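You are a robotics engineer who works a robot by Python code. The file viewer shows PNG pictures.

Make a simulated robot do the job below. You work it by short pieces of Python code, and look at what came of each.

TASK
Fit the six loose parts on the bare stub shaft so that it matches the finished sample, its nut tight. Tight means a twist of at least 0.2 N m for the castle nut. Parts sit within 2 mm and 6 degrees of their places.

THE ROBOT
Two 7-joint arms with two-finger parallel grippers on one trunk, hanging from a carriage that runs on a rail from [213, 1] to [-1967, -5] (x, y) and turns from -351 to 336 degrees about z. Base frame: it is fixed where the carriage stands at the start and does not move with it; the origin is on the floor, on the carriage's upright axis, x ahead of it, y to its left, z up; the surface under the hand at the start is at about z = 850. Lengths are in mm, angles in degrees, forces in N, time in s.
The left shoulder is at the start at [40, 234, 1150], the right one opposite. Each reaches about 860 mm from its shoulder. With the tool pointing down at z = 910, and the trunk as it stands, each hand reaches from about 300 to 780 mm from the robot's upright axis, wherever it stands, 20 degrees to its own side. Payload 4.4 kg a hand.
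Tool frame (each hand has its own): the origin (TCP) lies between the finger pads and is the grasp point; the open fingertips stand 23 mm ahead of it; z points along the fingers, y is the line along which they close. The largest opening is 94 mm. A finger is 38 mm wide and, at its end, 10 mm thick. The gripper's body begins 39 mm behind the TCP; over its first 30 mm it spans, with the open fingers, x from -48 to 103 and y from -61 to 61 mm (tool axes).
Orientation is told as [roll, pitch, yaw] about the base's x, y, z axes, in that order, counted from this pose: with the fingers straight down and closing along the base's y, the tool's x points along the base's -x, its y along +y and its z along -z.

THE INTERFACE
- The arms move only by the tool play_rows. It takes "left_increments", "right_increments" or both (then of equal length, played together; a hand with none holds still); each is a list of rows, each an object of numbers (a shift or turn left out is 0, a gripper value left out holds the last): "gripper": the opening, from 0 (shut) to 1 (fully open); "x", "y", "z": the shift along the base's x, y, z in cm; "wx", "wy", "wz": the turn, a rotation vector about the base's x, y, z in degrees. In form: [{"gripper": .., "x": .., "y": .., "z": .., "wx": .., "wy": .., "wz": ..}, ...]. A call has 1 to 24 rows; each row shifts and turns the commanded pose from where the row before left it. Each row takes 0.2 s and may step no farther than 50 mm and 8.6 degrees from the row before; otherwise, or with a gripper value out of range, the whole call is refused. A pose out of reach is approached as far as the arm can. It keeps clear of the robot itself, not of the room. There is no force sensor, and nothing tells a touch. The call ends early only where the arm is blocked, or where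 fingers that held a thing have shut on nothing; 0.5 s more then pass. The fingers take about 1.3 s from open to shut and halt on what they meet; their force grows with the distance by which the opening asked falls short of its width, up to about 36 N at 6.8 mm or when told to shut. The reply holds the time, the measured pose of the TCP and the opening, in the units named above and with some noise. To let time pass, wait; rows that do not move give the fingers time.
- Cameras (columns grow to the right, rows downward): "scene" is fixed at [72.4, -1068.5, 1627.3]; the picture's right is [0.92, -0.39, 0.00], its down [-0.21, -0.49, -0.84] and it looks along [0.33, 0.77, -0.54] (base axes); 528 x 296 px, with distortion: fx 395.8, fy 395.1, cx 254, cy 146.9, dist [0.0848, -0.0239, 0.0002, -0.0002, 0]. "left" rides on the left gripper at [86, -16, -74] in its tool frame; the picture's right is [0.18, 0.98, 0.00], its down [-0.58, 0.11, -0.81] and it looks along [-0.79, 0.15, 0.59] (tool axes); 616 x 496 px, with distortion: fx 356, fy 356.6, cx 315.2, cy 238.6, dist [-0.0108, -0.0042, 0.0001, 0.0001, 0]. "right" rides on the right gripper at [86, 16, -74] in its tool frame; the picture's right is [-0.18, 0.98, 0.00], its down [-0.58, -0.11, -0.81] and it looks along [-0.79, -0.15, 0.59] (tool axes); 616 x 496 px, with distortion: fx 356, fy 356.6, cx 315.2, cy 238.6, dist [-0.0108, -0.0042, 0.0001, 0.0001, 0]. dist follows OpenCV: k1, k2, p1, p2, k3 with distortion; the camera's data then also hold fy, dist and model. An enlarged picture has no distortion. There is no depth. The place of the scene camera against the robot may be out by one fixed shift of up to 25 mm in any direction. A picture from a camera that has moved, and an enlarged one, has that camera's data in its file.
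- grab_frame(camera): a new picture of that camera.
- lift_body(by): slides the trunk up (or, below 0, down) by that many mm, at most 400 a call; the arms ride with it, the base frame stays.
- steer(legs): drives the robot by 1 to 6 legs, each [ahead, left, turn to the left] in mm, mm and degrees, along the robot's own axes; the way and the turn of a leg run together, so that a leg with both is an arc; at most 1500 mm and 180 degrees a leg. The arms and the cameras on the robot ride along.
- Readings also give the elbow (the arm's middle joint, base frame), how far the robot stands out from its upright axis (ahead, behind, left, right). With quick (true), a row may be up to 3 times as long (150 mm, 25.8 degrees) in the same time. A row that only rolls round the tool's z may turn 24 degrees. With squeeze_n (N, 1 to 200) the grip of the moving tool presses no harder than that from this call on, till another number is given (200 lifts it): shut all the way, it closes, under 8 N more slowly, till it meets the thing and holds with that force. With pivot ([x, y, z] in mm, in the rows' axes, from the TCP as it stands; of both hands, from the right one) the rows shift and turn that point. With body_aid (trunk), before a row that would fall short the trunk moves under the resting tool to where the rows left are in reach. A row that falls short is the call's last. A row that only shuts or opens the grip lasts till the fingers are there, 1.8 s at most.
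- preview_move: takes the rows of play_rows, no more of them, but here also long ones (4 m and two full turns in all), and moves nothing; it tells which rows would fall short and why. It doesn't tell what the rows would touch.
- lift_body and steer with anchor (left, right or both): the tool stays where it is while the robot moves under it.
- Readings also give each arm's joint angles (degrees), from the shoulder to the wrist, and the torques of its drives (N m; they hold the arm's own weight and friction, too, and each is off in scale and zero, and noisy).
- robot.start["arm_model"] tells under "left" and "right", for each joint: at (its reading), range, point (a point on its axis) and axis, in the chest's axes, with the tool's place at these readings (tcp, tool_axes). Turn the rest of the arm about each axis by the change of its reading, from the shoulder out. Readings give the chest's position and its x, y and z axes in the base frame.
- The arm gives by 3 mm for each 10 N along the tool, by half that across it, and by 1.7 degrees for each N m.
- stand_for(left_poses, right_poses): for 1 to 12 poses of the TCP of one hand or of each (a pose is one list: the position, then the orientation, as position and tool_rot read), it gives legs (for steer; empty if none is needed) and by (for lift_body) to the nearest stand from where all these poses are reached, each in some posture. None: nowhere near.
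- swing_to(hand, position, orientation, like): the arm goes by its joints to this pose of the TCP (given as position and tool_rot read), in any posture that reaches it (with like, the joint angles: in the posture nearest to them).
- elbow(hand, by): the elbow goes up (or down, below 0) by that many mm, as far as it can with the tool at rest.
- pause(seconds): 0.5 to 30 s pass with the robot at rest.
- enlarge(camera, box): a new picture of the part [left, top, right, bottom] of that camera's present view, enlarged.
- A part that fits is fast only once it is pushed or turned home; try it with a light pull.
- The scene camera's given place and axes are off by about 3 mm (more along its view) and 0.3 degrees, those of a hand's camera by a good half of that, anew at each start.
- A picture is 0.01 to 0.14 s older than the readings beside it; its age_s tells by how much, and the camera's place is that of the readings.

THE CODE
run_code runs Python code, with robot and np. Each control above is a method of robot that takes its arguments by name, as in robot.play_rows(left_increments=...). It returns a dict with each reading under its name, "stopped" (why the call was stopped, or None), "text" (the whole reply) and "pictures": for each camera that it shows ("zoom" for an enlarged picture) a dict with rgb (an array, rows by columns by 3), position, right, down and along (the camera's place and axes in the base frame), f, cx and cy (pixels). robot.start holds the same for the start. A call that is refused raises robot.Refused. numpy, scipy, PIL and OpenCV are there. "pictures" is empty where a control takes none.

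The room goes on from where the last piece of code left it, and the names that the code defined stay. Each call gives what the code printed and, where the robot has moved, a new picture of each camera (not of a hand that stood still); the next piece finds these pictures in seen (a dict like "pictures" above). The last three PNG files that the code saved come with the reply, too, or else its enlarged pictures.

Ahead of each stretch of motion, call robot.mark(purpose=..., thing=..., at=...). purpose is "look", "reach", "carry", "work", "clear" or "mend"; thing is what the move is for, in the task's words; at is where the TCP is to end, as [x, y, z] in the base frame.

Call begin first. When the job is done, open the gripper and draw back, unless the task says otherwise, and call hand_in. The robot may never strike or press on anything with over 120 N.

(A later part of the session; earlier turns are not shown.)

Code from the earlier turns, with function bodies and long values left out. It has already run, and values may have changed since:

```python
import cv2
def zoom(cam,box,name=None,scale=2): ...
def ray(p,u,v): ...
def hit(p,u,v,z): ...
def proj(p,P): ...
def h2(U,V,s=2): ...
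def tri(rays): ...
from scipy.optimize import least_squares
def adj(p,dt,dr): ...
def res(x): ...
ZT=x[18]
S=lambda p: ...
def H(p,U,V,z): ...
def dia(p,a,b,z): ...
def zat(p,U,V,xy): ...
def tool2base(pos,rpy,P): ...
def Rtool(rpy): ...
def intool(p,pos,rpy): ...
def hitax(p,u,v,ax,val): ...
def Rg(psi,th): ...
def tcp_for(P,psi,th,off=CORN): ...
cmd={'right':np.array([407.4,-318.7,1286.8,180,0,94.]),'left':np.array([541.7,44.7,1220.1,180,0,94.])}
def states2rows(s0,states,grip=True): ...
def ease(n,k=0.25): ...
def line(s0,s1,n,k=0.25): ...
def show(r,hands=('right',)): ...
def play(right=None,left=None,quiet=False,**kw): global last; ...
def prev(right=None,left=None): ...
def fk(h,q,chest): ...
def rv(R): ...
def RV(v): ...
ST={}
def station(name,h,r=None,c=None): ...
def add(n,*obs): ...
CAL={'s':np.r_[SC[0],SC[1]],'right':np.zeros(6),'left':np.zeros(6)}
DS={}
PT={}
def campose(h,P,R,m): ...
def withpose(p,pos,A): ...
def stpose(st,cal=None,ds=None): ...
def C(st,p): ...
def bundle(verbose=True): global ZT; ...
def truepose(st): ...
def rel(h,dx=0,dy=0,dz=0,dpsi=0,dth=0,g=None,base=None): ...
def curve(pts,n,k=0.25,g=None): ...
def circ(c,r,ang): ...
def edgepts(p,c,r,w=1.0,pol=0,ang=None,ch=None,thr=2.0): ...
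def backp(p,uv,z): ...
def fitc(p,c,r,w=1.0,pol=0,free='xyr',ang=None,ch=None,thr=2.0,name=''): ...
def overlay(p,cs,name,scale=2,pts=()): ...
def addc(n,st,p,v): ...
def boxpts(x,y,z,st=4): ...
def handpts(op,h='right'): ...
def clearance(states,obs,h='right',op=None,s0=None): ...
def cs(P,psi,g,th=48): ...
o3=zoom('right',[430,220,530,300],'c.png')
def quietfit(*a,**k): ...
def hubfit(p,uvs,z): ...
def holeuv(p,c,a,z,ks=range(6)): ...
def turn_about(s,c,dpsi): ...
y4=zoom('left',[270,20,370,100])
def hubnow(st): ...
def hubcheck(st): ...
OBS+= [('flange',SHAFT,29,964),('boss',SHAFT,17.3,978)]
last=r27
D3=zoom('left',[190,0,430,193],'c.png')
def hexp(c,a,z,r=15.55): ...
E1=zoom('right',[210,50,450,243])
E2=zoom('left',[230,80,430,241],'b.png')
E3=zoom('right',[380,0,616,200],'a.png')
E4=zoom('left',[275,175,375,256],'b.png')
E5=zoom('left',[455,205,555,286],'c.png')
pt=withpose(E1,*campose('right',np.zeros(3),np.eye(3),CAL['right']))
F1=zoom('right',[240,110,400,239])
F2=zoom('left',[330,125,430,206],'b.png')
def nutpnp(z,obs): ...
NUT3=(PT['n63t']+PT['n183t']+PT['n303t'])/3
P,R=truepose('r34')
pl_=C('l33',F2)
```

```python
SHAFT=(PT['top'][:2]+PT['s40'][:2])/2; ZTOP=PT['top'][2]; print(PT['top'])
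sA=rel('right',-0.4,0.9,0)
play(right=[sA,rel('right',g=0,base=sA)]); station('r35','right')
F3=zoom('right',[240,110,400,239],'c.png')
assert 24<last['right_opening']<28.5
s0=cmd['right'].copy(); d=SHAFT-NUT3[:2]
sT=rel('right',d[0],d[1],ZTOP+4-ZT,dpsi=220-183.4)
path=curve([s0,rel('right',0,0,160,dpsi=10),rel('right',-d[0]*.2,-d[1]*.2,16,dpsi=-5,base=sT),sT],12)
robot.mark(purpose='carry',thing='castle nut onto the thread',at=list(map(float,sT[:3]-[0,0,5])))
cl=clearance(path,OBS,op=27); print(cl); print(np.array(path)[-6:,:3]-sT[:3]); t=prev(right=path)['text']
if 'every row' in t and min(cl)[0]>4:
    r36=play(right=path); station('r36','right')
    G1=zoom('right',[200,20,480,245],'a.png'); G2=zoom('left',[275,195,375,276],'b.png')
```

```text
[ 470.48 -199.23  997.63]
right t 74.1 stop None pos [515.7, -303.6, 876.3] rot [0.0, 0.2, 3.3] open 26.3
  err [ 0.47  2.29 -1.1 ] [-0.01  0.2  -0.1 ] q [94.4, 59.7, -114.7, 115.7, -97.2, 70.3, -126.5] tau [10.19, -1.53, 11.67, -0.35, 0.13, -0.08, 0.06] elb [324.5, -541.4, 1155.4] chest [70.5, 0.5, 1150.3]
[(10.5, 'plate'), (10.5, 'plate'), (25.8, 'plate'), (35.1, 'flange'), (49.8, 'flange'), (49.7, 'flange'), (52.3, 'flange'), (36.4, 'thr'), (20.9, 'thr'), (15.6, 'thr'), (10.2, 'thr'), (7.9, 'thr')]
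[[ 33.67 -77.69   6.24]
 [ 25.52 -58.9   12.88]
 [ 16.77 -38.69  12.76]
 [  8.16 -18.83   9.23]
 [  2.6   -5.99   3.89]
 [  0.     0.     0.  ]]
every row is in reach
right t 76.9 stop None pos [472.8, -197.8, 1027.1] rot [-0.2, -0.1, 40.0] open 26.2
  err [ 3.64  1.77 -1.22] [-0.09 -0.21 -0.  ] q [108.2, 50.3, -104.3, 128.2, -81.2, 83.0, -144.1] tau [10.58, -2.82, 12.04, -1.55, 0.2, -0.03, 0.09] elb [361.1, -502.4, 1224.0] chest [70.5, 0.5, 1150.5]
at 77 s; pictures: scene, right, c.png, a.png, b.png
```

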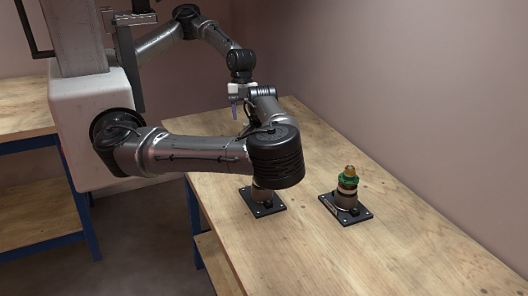

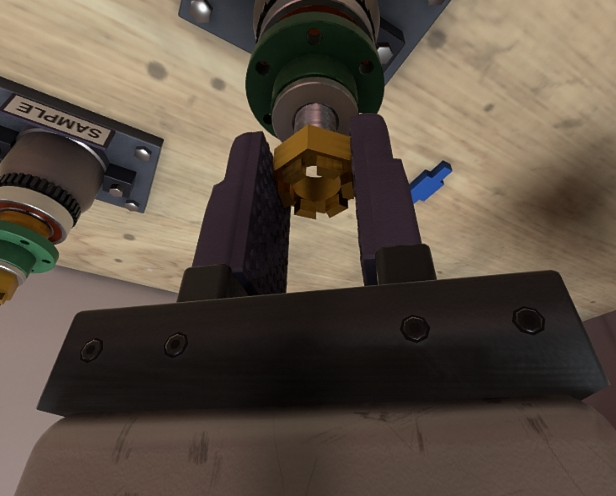

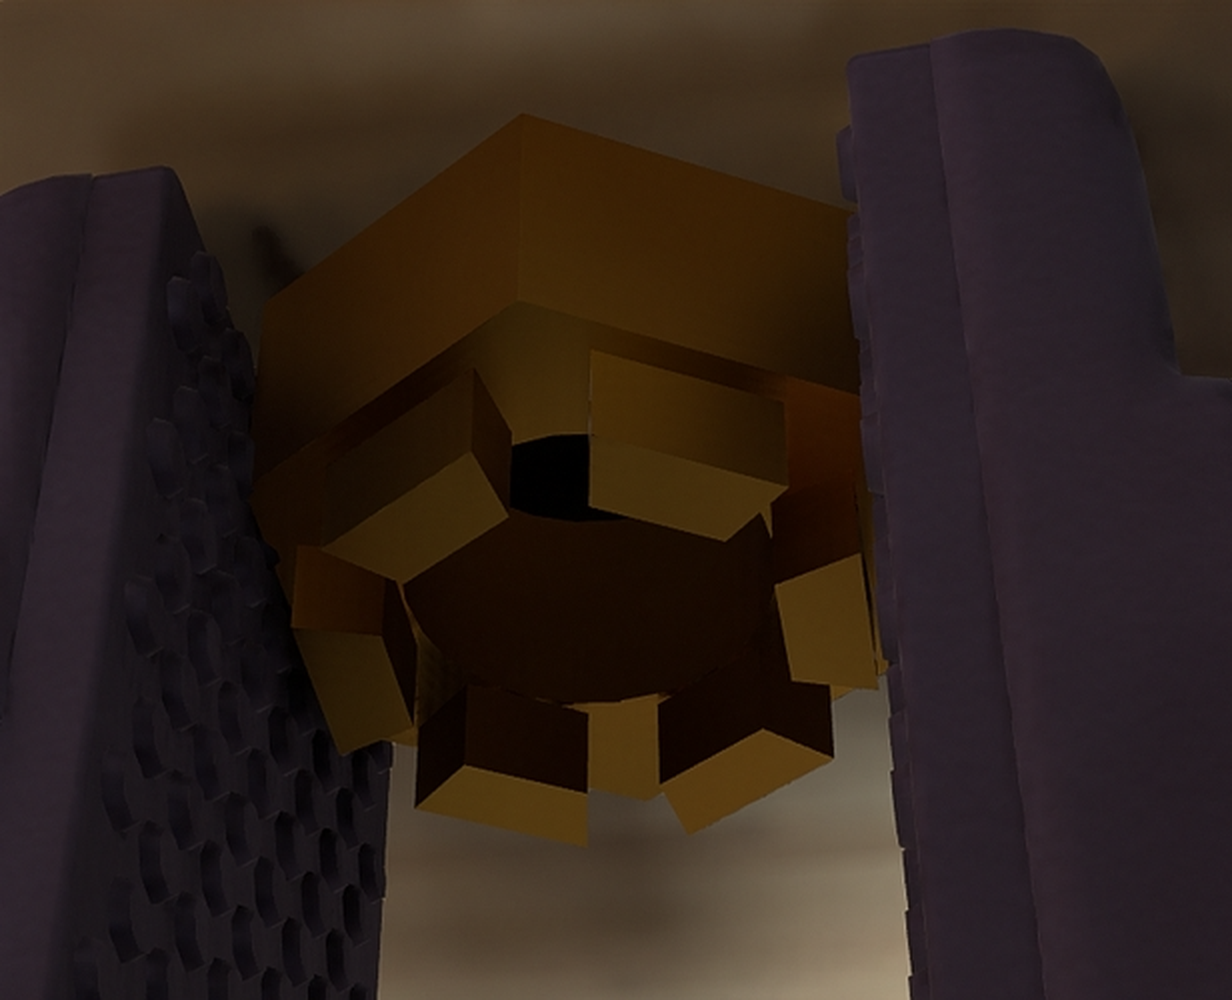

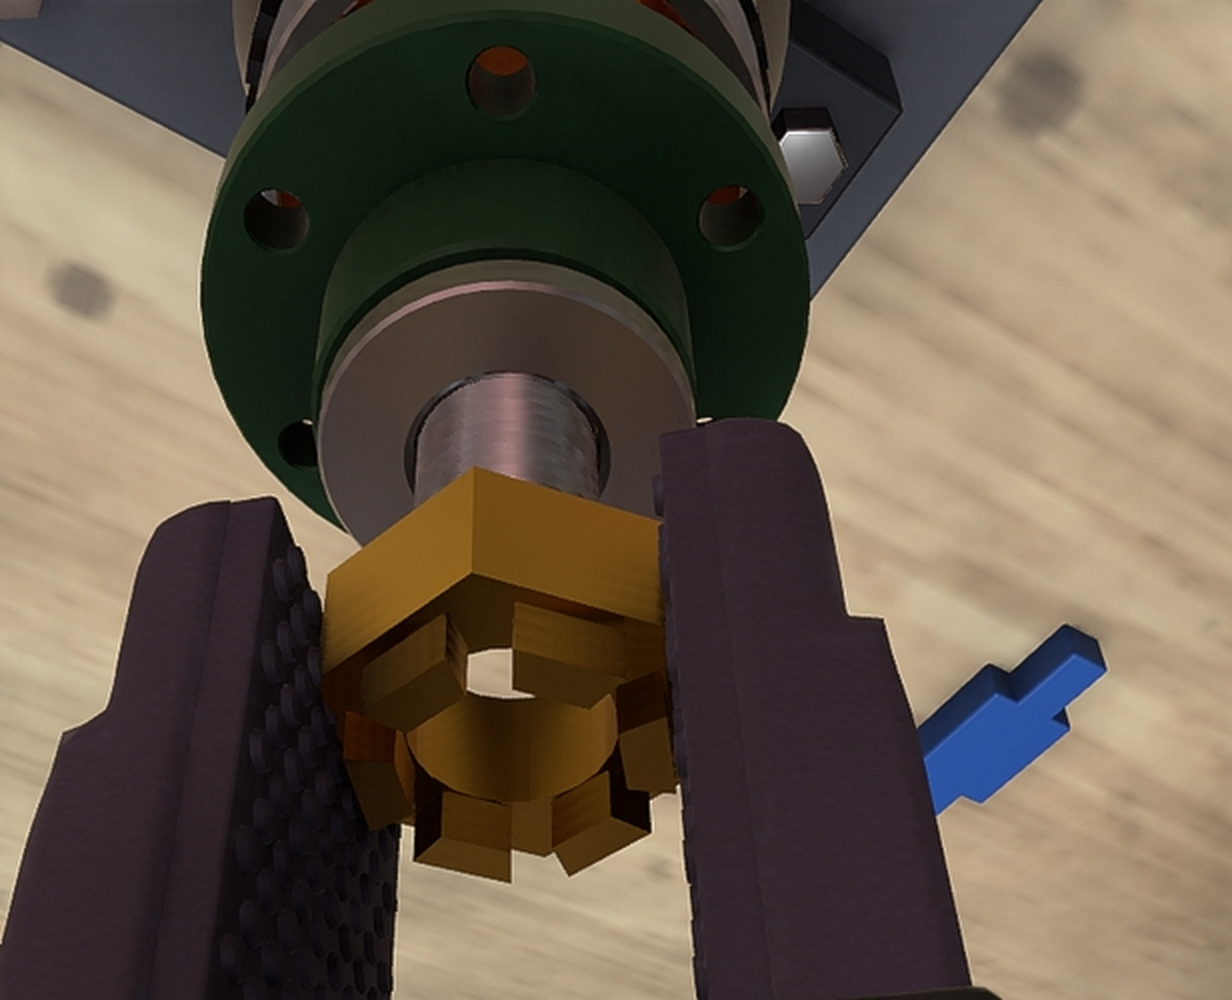

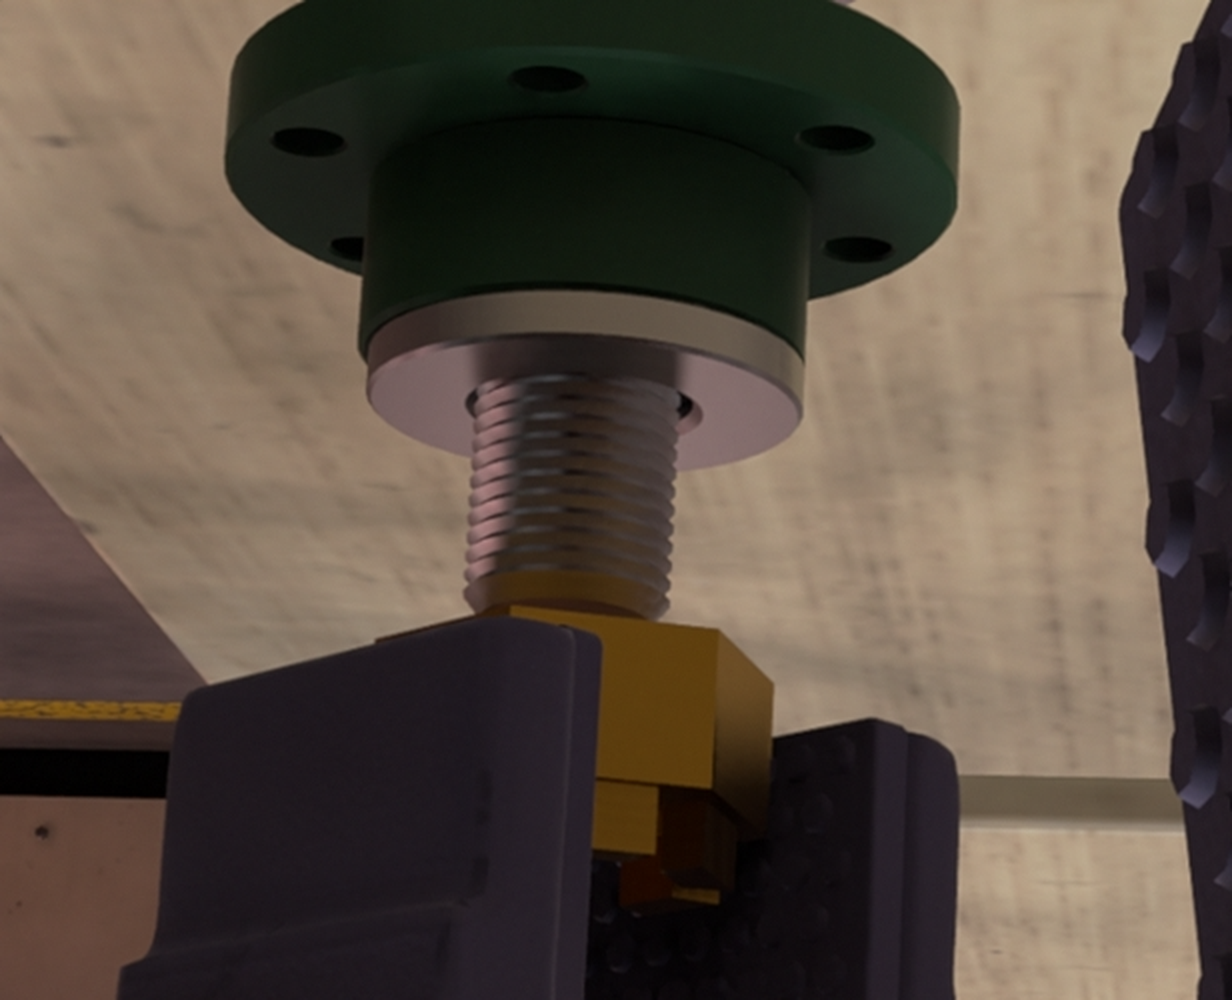

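```python
nT=nutpnp(F3,[(0,0,523,113),(0,1,520,301),(-1,0,264,303),(3,1,648,800)])
nT2=nutpnp(G1,[(0,0,474,467),(0,1,472,574),(-1,0,329,575),(3,1,545,855)])
add('H210',('r36',G1,501,81)); add('H270',('r36',G1,276,220)); add('H150',('r36',G1,731,217)); add('K3',('r36',G1,81,290))
add('H30',('l33',E4,837,383),('l30',D3,527,291))
bundle(False); SHAFT=(PT['top'][:2]+PT['s40'][:2])/2; ZTOP=PT['top'][2]
P,R=truepose('r36'); print(P,P-cmd['right'][:3],rv(R@Rg(220,0).T)); print('nut',P+R@nT[:3],'top',PT['top'])
def nutL(z,obs,a0,c0=None):
    p=C('l33',z)
    def f(x):
        r=[[(x[1]-SHAFT[1])/0.5]]
        for k,top,U,V in obs:
            a=np.radians(x[3]+60*k); r.append(proj(p,[x[0]+15.588*np.cos(a),x[1]+15.588*np.sin(a),x[2]+12*top])[0]-h2(U,V))
        return np.concatenate(r)
    s=least_squares(f,[*SHAFT,1000,a0]); print('nut from left',s.x,'rms',np.sqrt((s.fun**2).mean())); return s.x
nutL(G2,[(0,0,719,630),(0,1,713,788),(1,0,512,605),(-1,0,774,685),(2,0,375,638)],40)
print(proj(C('l33',G2),[PT['H90'],PT['H150'],PT['H30']])*2+.5)
```

```text
nut bottom centre in tool, angle [ 0.11 -0.2  26.32  0.12] rms 0.3326966782245255
nut bottom centre in tool, angle [-0.58 -0.36 27.18  0.01] rms 0.23666123964708025
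cost 40.624221870362035 n 230 ZT 850.6025498290388 0.46686367034007537
{'s': array([ 9.07, 10.83,  5.94,  0.71,  0.15, -0.06]), 'right': array([-0.83, -0.5 ,  2.22,  0.09, -0.07,  0.07]), 'left': array([ 0.04, -0.59,  1.82, -0.02, -0.12, -0.03])}
sd [1.77 1.66 1.78 0.07 0.09 0.07 0.37 0.23 0.47 0.06 0.06 0.07 0.51 0.39
 0.54 0.07 0.08 0.09]
[ 471.17 -197.92 1027.72] [ 2.    1.66 -0.6 ] [-0.13 -0.22  0.01]
nut [ 471.31 -198.19 1001.4 ] top [ 470.51 -199.26  997.56]
nut from left [ 471.62 -199.16 1001.27   39.6 ] rms 0.4797638854952046
[[547.75  74.73]
 [305.27 136.59]
 [836.56 137.22]]
at 77 s; pictures: none, as the robot has not moved
```

```python
path=[rel('right',-1.0,-1.05,dz,dpsi=dp) for dz,dp in((-0.6,7),(-1.6,15),(-3,22),(-4.7,22),(-6.2,22))]
prev(right=path)
r37=play(right=path); station('r37','right')
G3=zoom('right',[200,20,480,245],'a.png'); G4=zoom('left',[275,195,375,276],'b.png')
```

```text
every row is in reach
right t 78.1 stop None pos [470.7, -199.0, 1022.4] rot [-0.1, 0.0, 62.1] open 26.2
  err [2.54 1.62 0.28] [-0.05 -0.09  0.1 ] q [106.8, 50.8, -103.9, 128.5, -82.3, 82.9, -166.1] tau [10.05, -2.2, 11.42, -1.37, 0.05, -0.05, 0.11] elb [362.0, -505.6, 1217.2] chest [70.4, 0.5, 1151.1]
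at 78 s; pictures: scene, right, a.png, b.png
```

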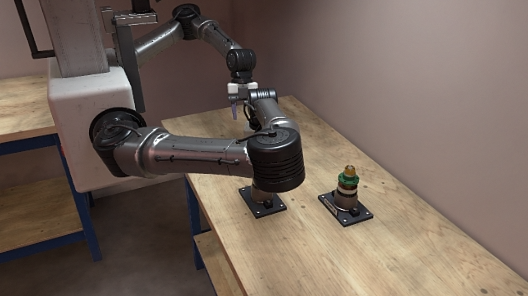

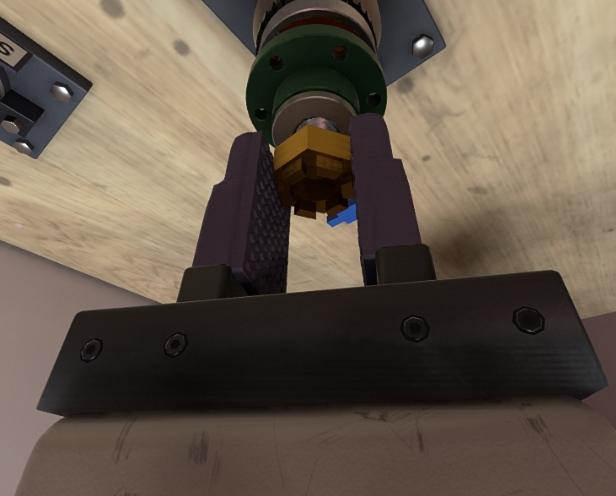

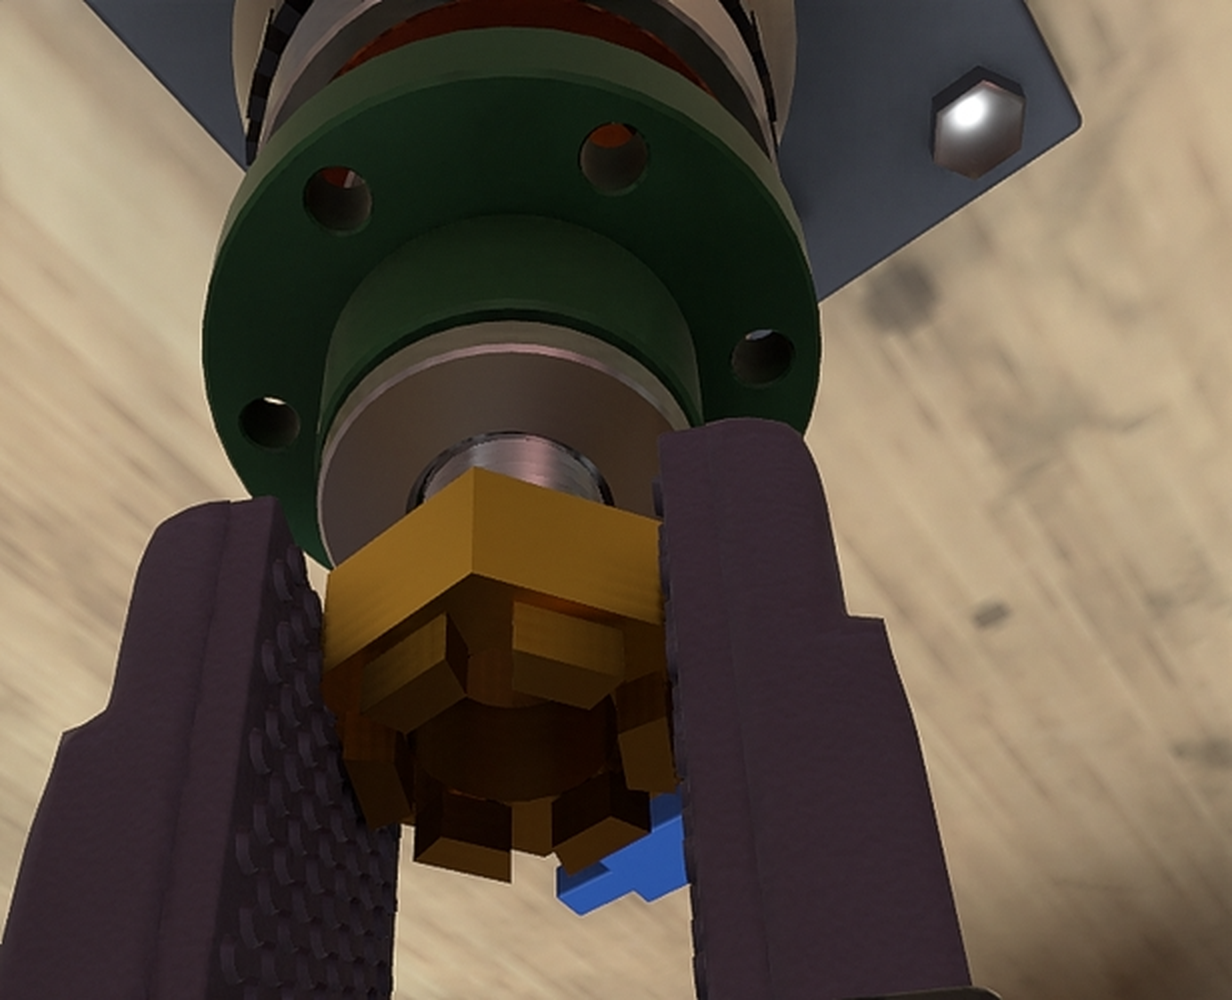

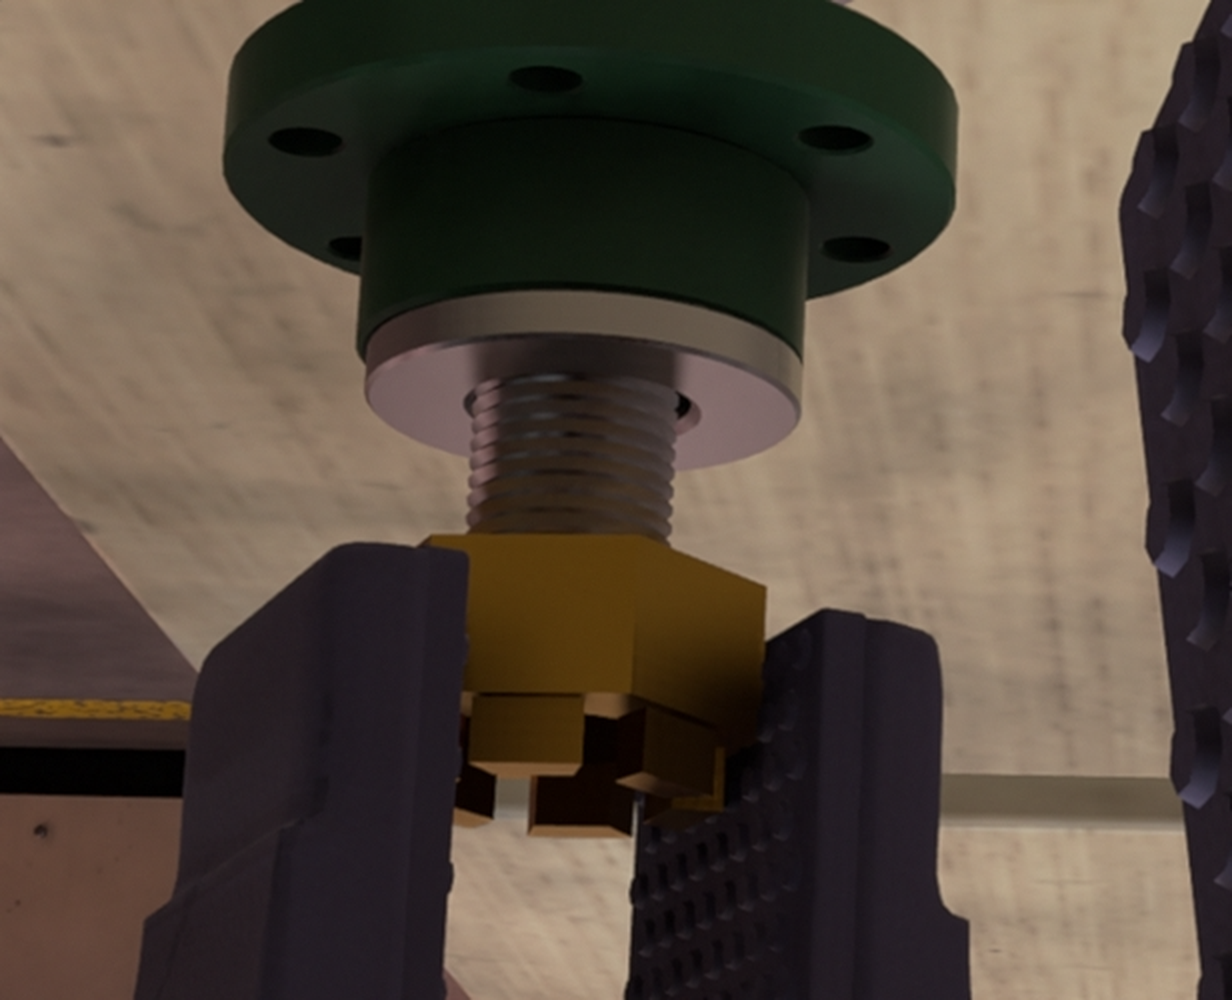

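```python
nutL(G4,[(0,0,637,535),(0,1,632,694),(1,0,430,535),(-1,0,767,587)],62)
def rlocal(st,z,obs):
    # refine one station from known points
    h,P,R,_=ST[st]
    def f(x):
        p=withpose(z,*campose(h,P+x[:3],RV(x[3:])@R,CAL[h]))
        return np.r_[x[:3]/1.0,x[3:]/0.12,np.concatenate([proj(p,PT[n])[0]-h2(U,V) for n,U,V in obs])]
    s=least_squares(f,np.zeros(6)); DS[st]=s.x; P,R=truepose(st); print(st,'nut',P+R@nT[:3],'bias',P-ST[st][3][:3],'cost',s.cost)
rlocal('r37',G3,[('H270',338,201),('H210',614,158),('H150',763,358),('H330',269,423),('bC',979,130)])
```

```text
nut from left [ 470.48 -199.22  995.27   62.19] rms 0.4787074456108785
r37 nut [ 470.23 -199.58  995.06] bias [ 1.85  1.25 -0.75] cost 2.640949862976168
at 78 s; pictures: none, as the robot has not moved
```

```python
r38=play(right=[rel('right',0.1,0.2,dz) for dz in(-1.2,-2.4)]); station('r38','right')
G5=zoom('right',[200,20,480,245],'a.png'); G6=zoom('left',[275,195,375,276],'b.png')
def shiftimg(a,b,box,m=14):
    x0,y0,x1,y1=[v//2 for v in box]; A=a['rgb'].astype(np.float32); B=b['rgb'].astype(np.float32)
    T=A[y0:y1,x0:x1]; X0=max(0,x0-m);Y0=max(0,y0-3*m); R=cv2.matchTemplate(B[Y0:y1+m,X0:x1+m],T,cv2.TM_CCOEFF_NORMED); j,i=np.unravel_index(R.argmax(),R.shape)
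    def sub(v,i): return 0 if i in(0,len(v)-1) else .5*(v[i-1]-v[i+1])/(v[i-1]-2*v[i]+v[i+1])
    return 2*np.array([i+sub(R[j],i)+X0-x0,j+sub(R[:,i],j)+Y0-y0]),R.max()
print(shiftimg(G4,G6,(480,530,780,720)),shiftimg(G4,G6,(230,50,950,280)))
```

```text
right t 78.8 stop None pos [468.7, -199.1, 1017.9] rot [-0.2, 0.0, 62.1] open 26.2
  err [ 0.44  1.32 -1.82] [-0.09 -0.18  0.1 ] q [106.6, 50.8, -104.0, 128.7, -82.6, 82.7, -165.8] tau [9.98, -3.55, 11.23, -1.37, 0.24, -0.14, 0.02] elb [361.9, -505.5, 1218.2] chest [70.5, 0.5, 1151.1]
(array([ -9.43, -30.05]), np.float32(0.98992056)) (array([-1.89, -2.48]), np.float32(0.9973969))
at 79 s; pictures: scene, a.png, b.png
```

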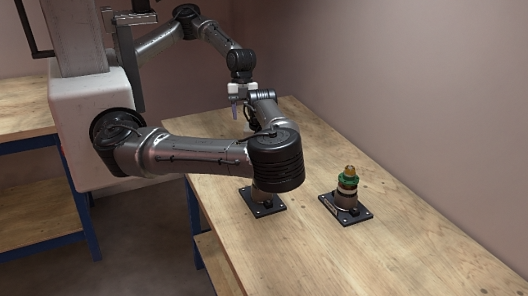

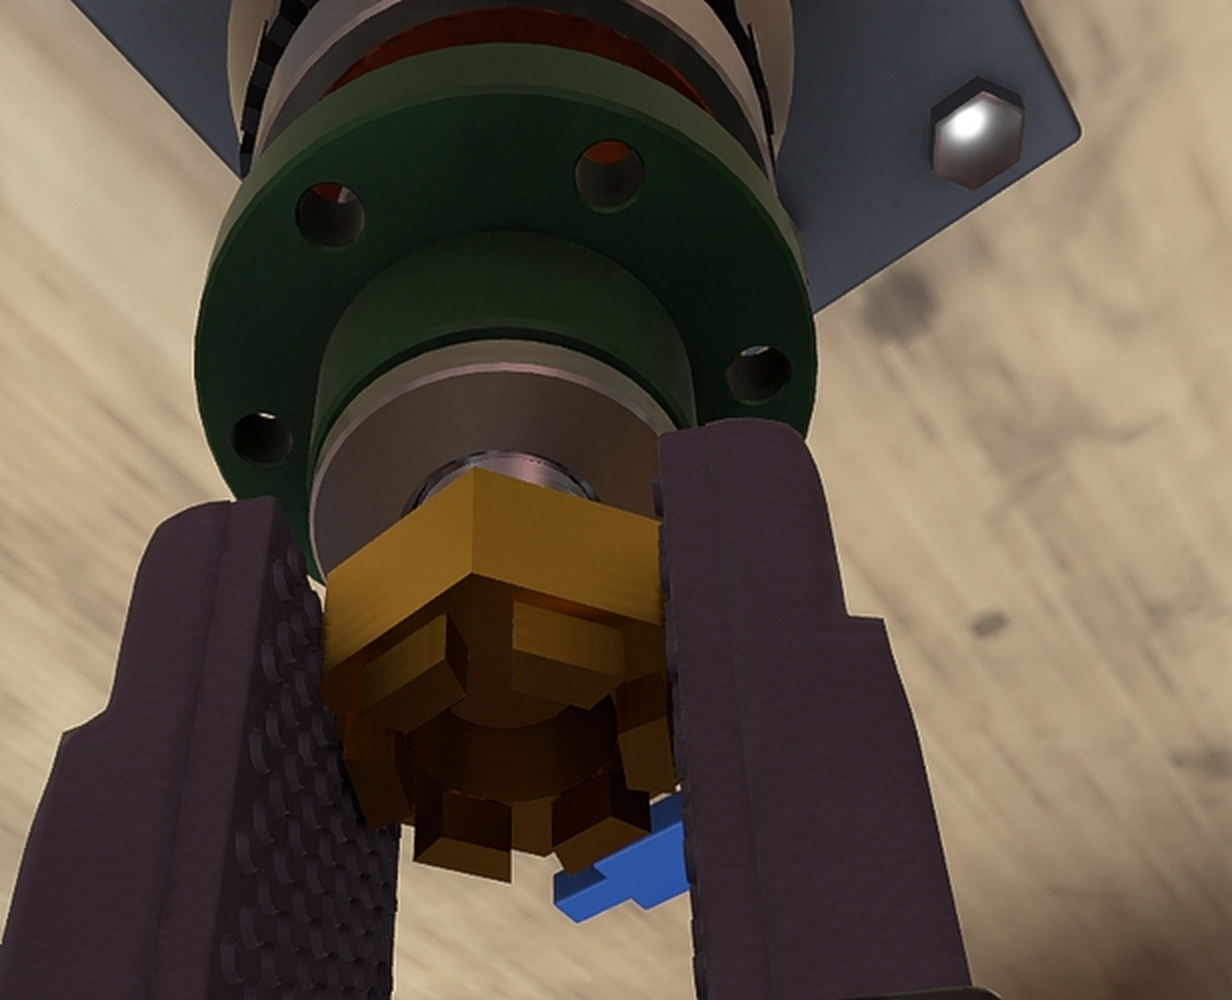

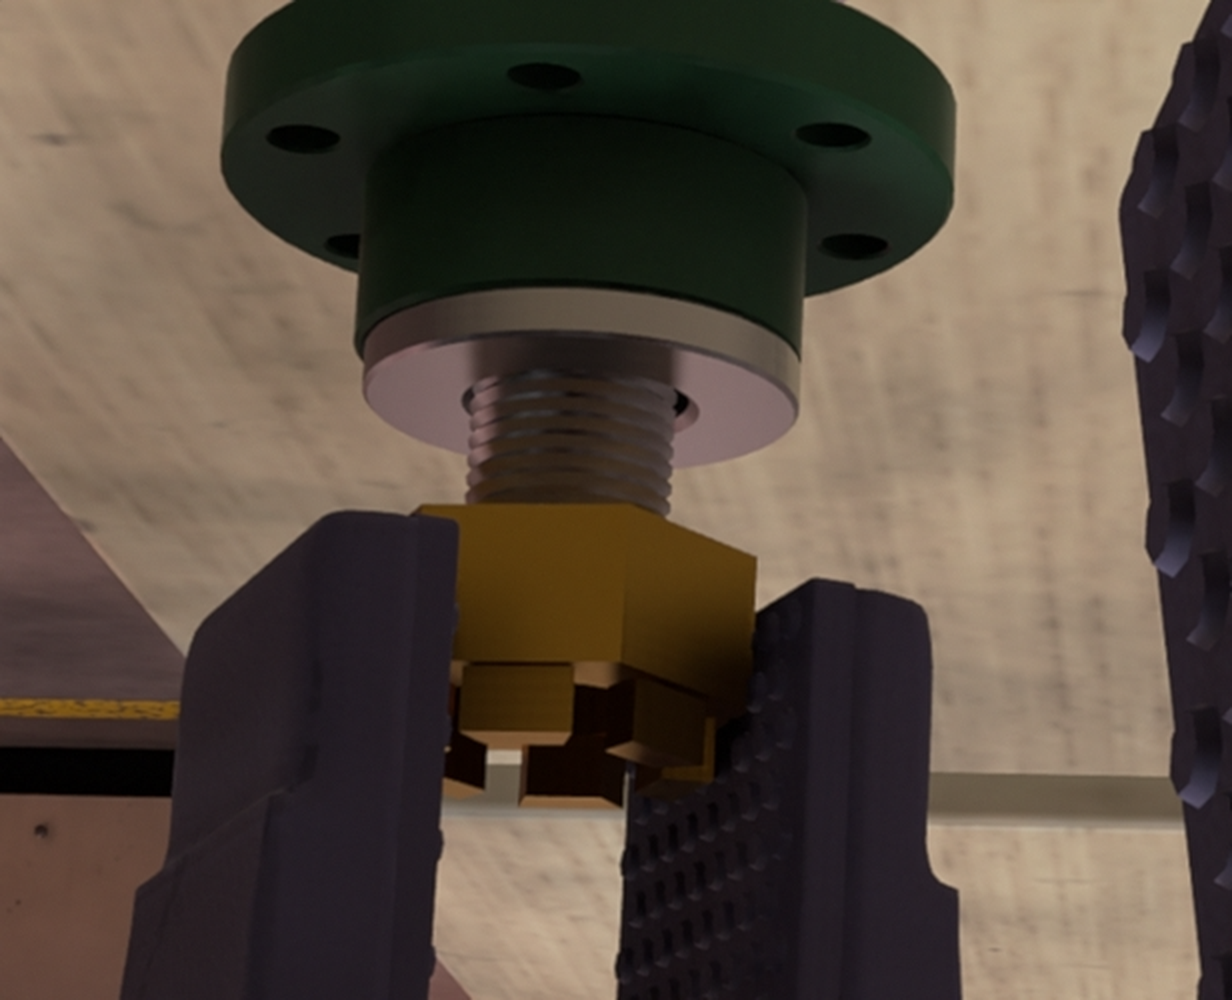

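```python
prevz=G6; box=np.array([470,500,770,690]); zn=993.15
for i in range(4):
    play(right=[rel('right',0.3 if i==0 else 0,0,dz) for dz in(-1.5,-3)])
    Gn=zoom('left',[275,195,375,276],'b.png')
    a,qa=shiftimg(prevz,Gn,box); b,_=shiftimg(prevz,Gn,(230,50,950,280)); mv=(a-b)/13.2; zn+=mv[1]
    print('moved',mv,qa,'nut z',zn); box=box+np.round(np.r_[a,a]).astype(int); prevz=Gn
    if mv[1]>-2.3: break
station('r39','right'); G7=zoom('right',[200,20,480,245],'a.png')
```

```text
right t 79.6 stop None pos [469.1, -199.7, 1016.4] rot [-0.2, -0.1, 62.1] open 26.2
  err [ 0.54  0.72 -0.32] [-0.01 -0.22  0.1 ] q [106.3, 51.0, -104.2, 128.8, -83.1, 82.5, -165.8] tau [10.03, -1.99, 10.76, -1.3, 0.3, 0.11, 0.05] elb [360.7, -505.6, 1213.8] chest [70.7, 0.6, 1151.1]
moved [ 0.35 -2.9 ] 0.9937877 nut z 990.2484839207747
right t 80.4 stop None pos [471.0, -199.0, 1012.2] rot [-0.1, -0.1, 61.9] open 26.2
  err [ 2.44  1.42 -1.52] [ 0.04 -0.14 -0.1 ] q [105.9, 50.9, -104.3, 128.9, -83.6, 82.3, -165.6] tau [9.45, -1.74, 10.61, -0.74, 0.66, 0.22, 0.05] elb [363.5, -507.2, 1216.9] chest [72.3, -0.5, 1150.2]
moved [ 0.59 -3.  ] 0.9666582 nut z 987.2459903405922
right t 80.9 stop None pos [471.0, -199.0, 1012.2] rot [-0.1, -0.1, 61.9] open 26.2
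  err [2.44 1.42 1.48] [ 0.04 -0.14 -0.1 ] q [105.8, 50.8, -104.3, 128.8, -83.6, 82.3, -165.6] tau [7.86, -3.44, 8.12, -0.94, 0.16, -0.19, 0.06] elb [364.8, -505.2, 1213.1] chest [72.0, -1.0, 1150.3]
moved [-0.  0.] 0.997733 nut z 987.247822693487
at 81 s; pictures: scene, right, b.png, a.png
```

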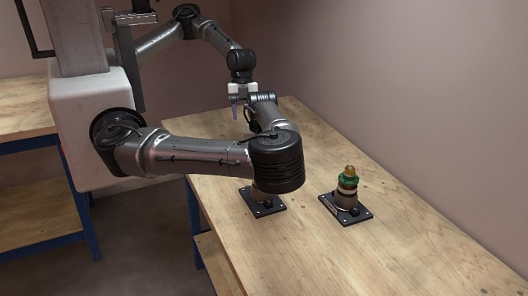

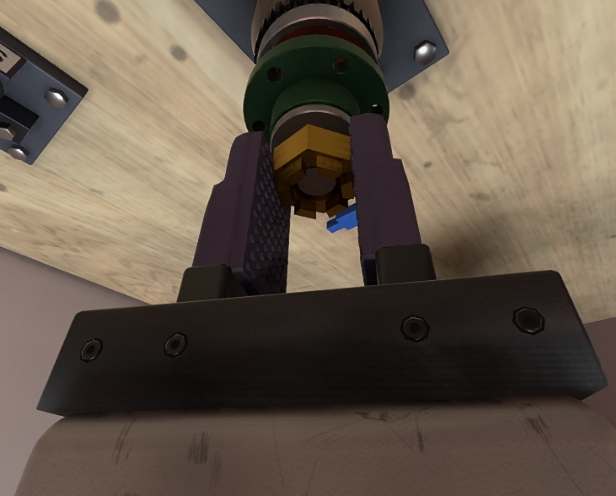

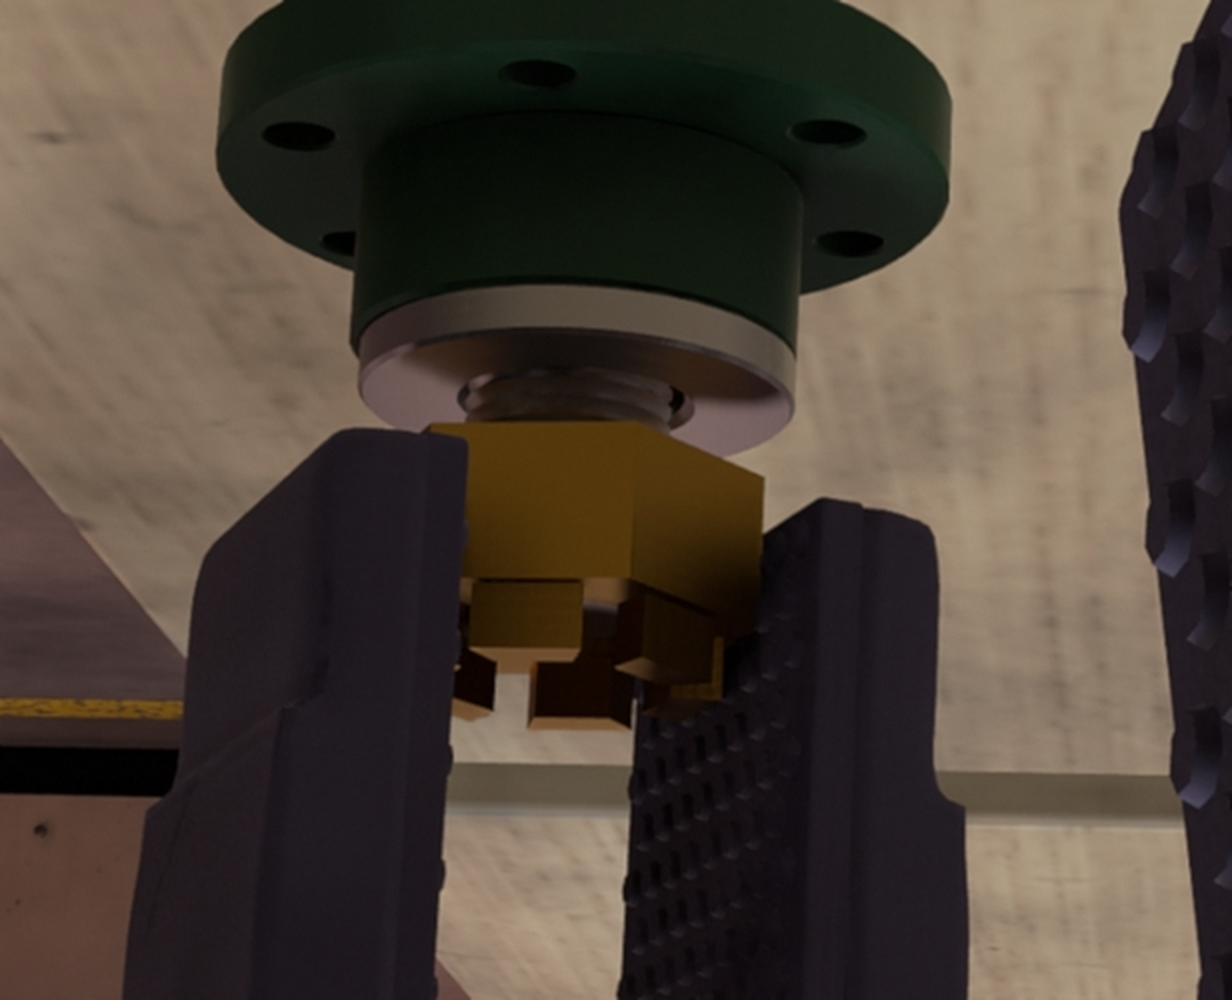

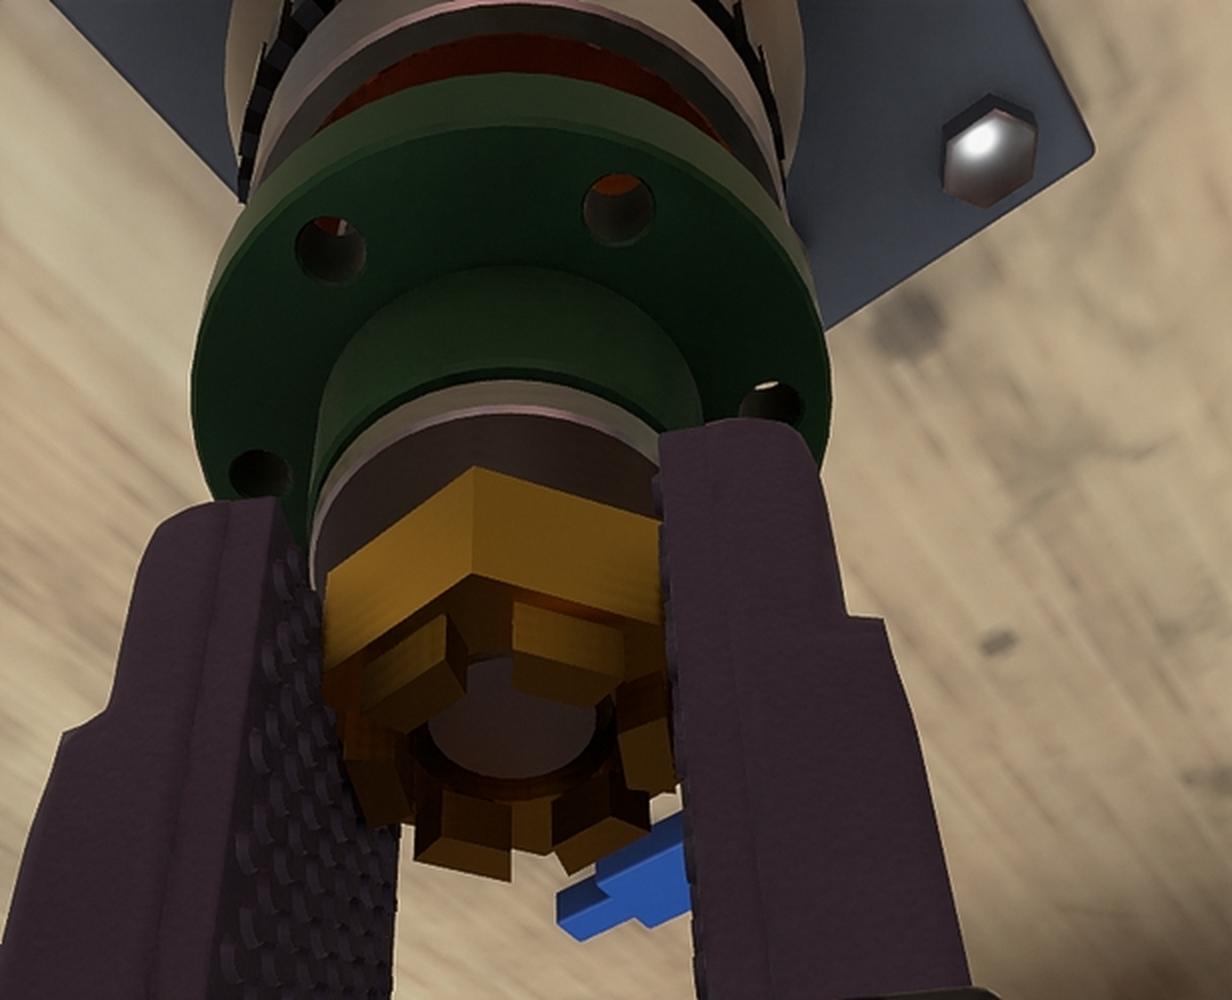

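```python
def roll(total,s0=None,mx=23.8):
    s0=cmd['right'] if s0 is None else s0
    n=int(np.ceil(abs(total)/mx+1)); w=np.ones(n); w[0]=w[-1]=0.5; w=np.cumsum(w)/w.sum()
    return [rel('right',dpsi=total*t,base=s0) for t in w]
robot.mark(purpose='work',thing='castle nut: screw it down',at=[float(SHAFT[0]),float(SHAFT[1]),1006.])
G8=Gn
r40=play(right=roll(-330)); station('r40','right')
H1=zoom('left',[275,195,375,276],'b.png'); H2=zoom('right',[200,20,480,245],'a.png')
```

```text
right t 84.4 stop None pos [470.4, -198.9, 1012.7] rot [-0.3, -0.1, 91.7] open 26.2
  err [1.84 1.52 1.98] [ 0.11 -0.3  -0.3 ] q [117.1, 48.0, -118.0, 128.8, -80.4, 73.4, 163.2] tau [8.95, -3.3, 8.09, -0.88, 0.46, 0.08, 0.11] elb [358.5, -496.4, 1261.4] chest [72.1, -0.6, 1149.7]
at 84 s; pictures: scene, right, b.png, a.png
```

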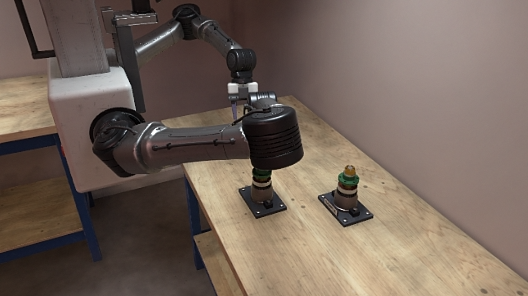

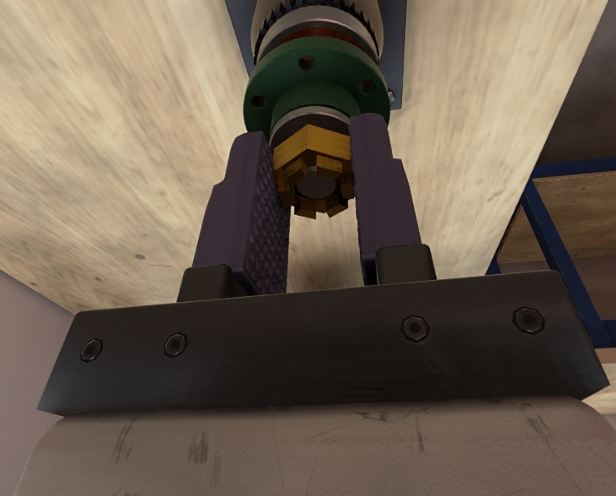

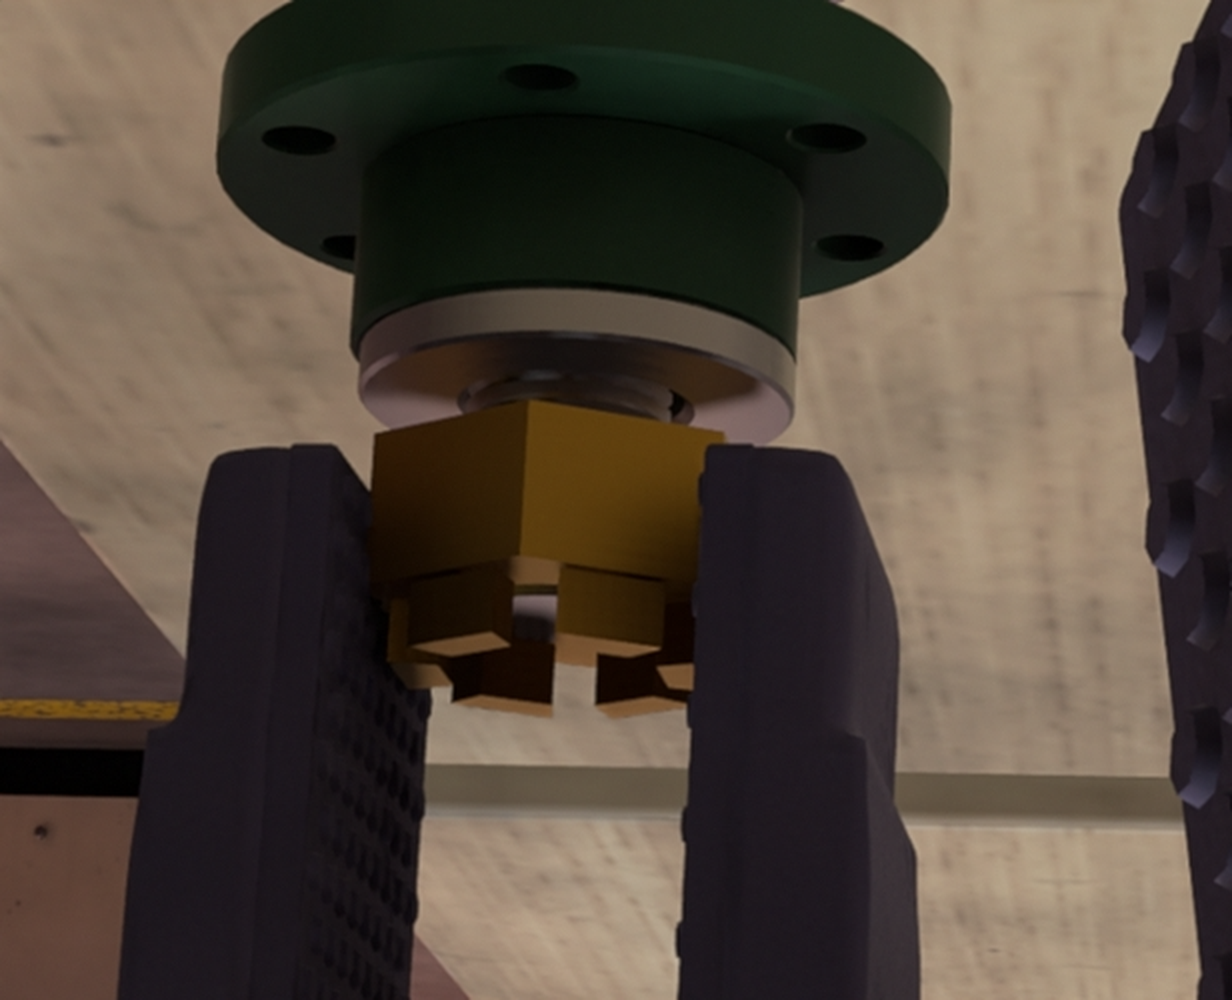

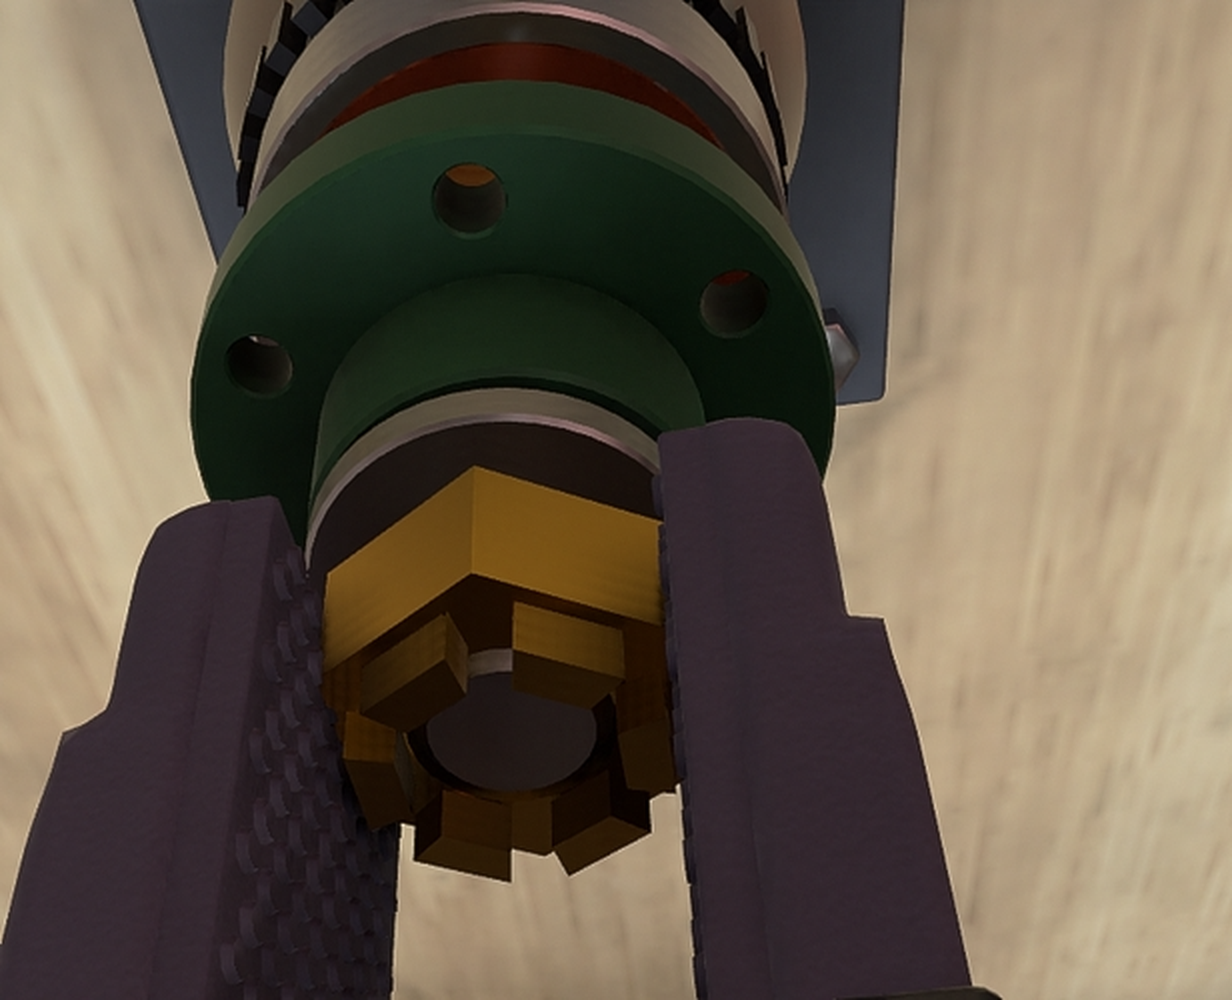

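```python
def regL(z):
    b,_=shiftimg(G2,z,(230,50,950,280)); q=dict(z); q['cx']=z['cx']+(b[0]+0.5)/2; q['cy']=z['cy']+(b[1]+3.3)/2; return q
nutL(regL(G8),[(0,0,635,422),(0,1,630,579),(1,0,431,424),(-1,0,764,478)],62)
nutL(regL(H1),[(0,0,527,400),(0,1,523,556),(1,0,374,434),(-1,0,725,433),(1,1,369,587)],92)
p=C('l33',regL(G2))
vw=fitc(p,np.r_[SHAFT+[0.4,0.3],980.5],16.55,1,0,free='xz',ang=np.r_[160:215:2.,-50:10:2.],name='washer top',thr=.5)
overlay(p,[vw,np.r_[vw[:3],9.22]],'a.png')
# sample nut
ps=C('l33',E5); SAM=PT['samtop'][:2]
overlay(ps,[np.r_[SAM,980.5,16.55],np.r_[SAM,997.6,6.6],np.r_[SAM,962.5,28.6]],'b.png',pts=list(hexp(SAM,0,980.5))+list(hexp(SAM,0,992.5)))
```

```text
nut from left [ 470.52 -199.28  986.68   62.27] rms 0.42208897161669057
nut from left [ 470.76 -199.29  985.32   93.1 ] rms 0.8620727514116382
washer top fit [ 471.07 -199.    980.73   16.55] n 50 inl 35 mad 0.068
at 84 s; pictures: a.png, b.png
```

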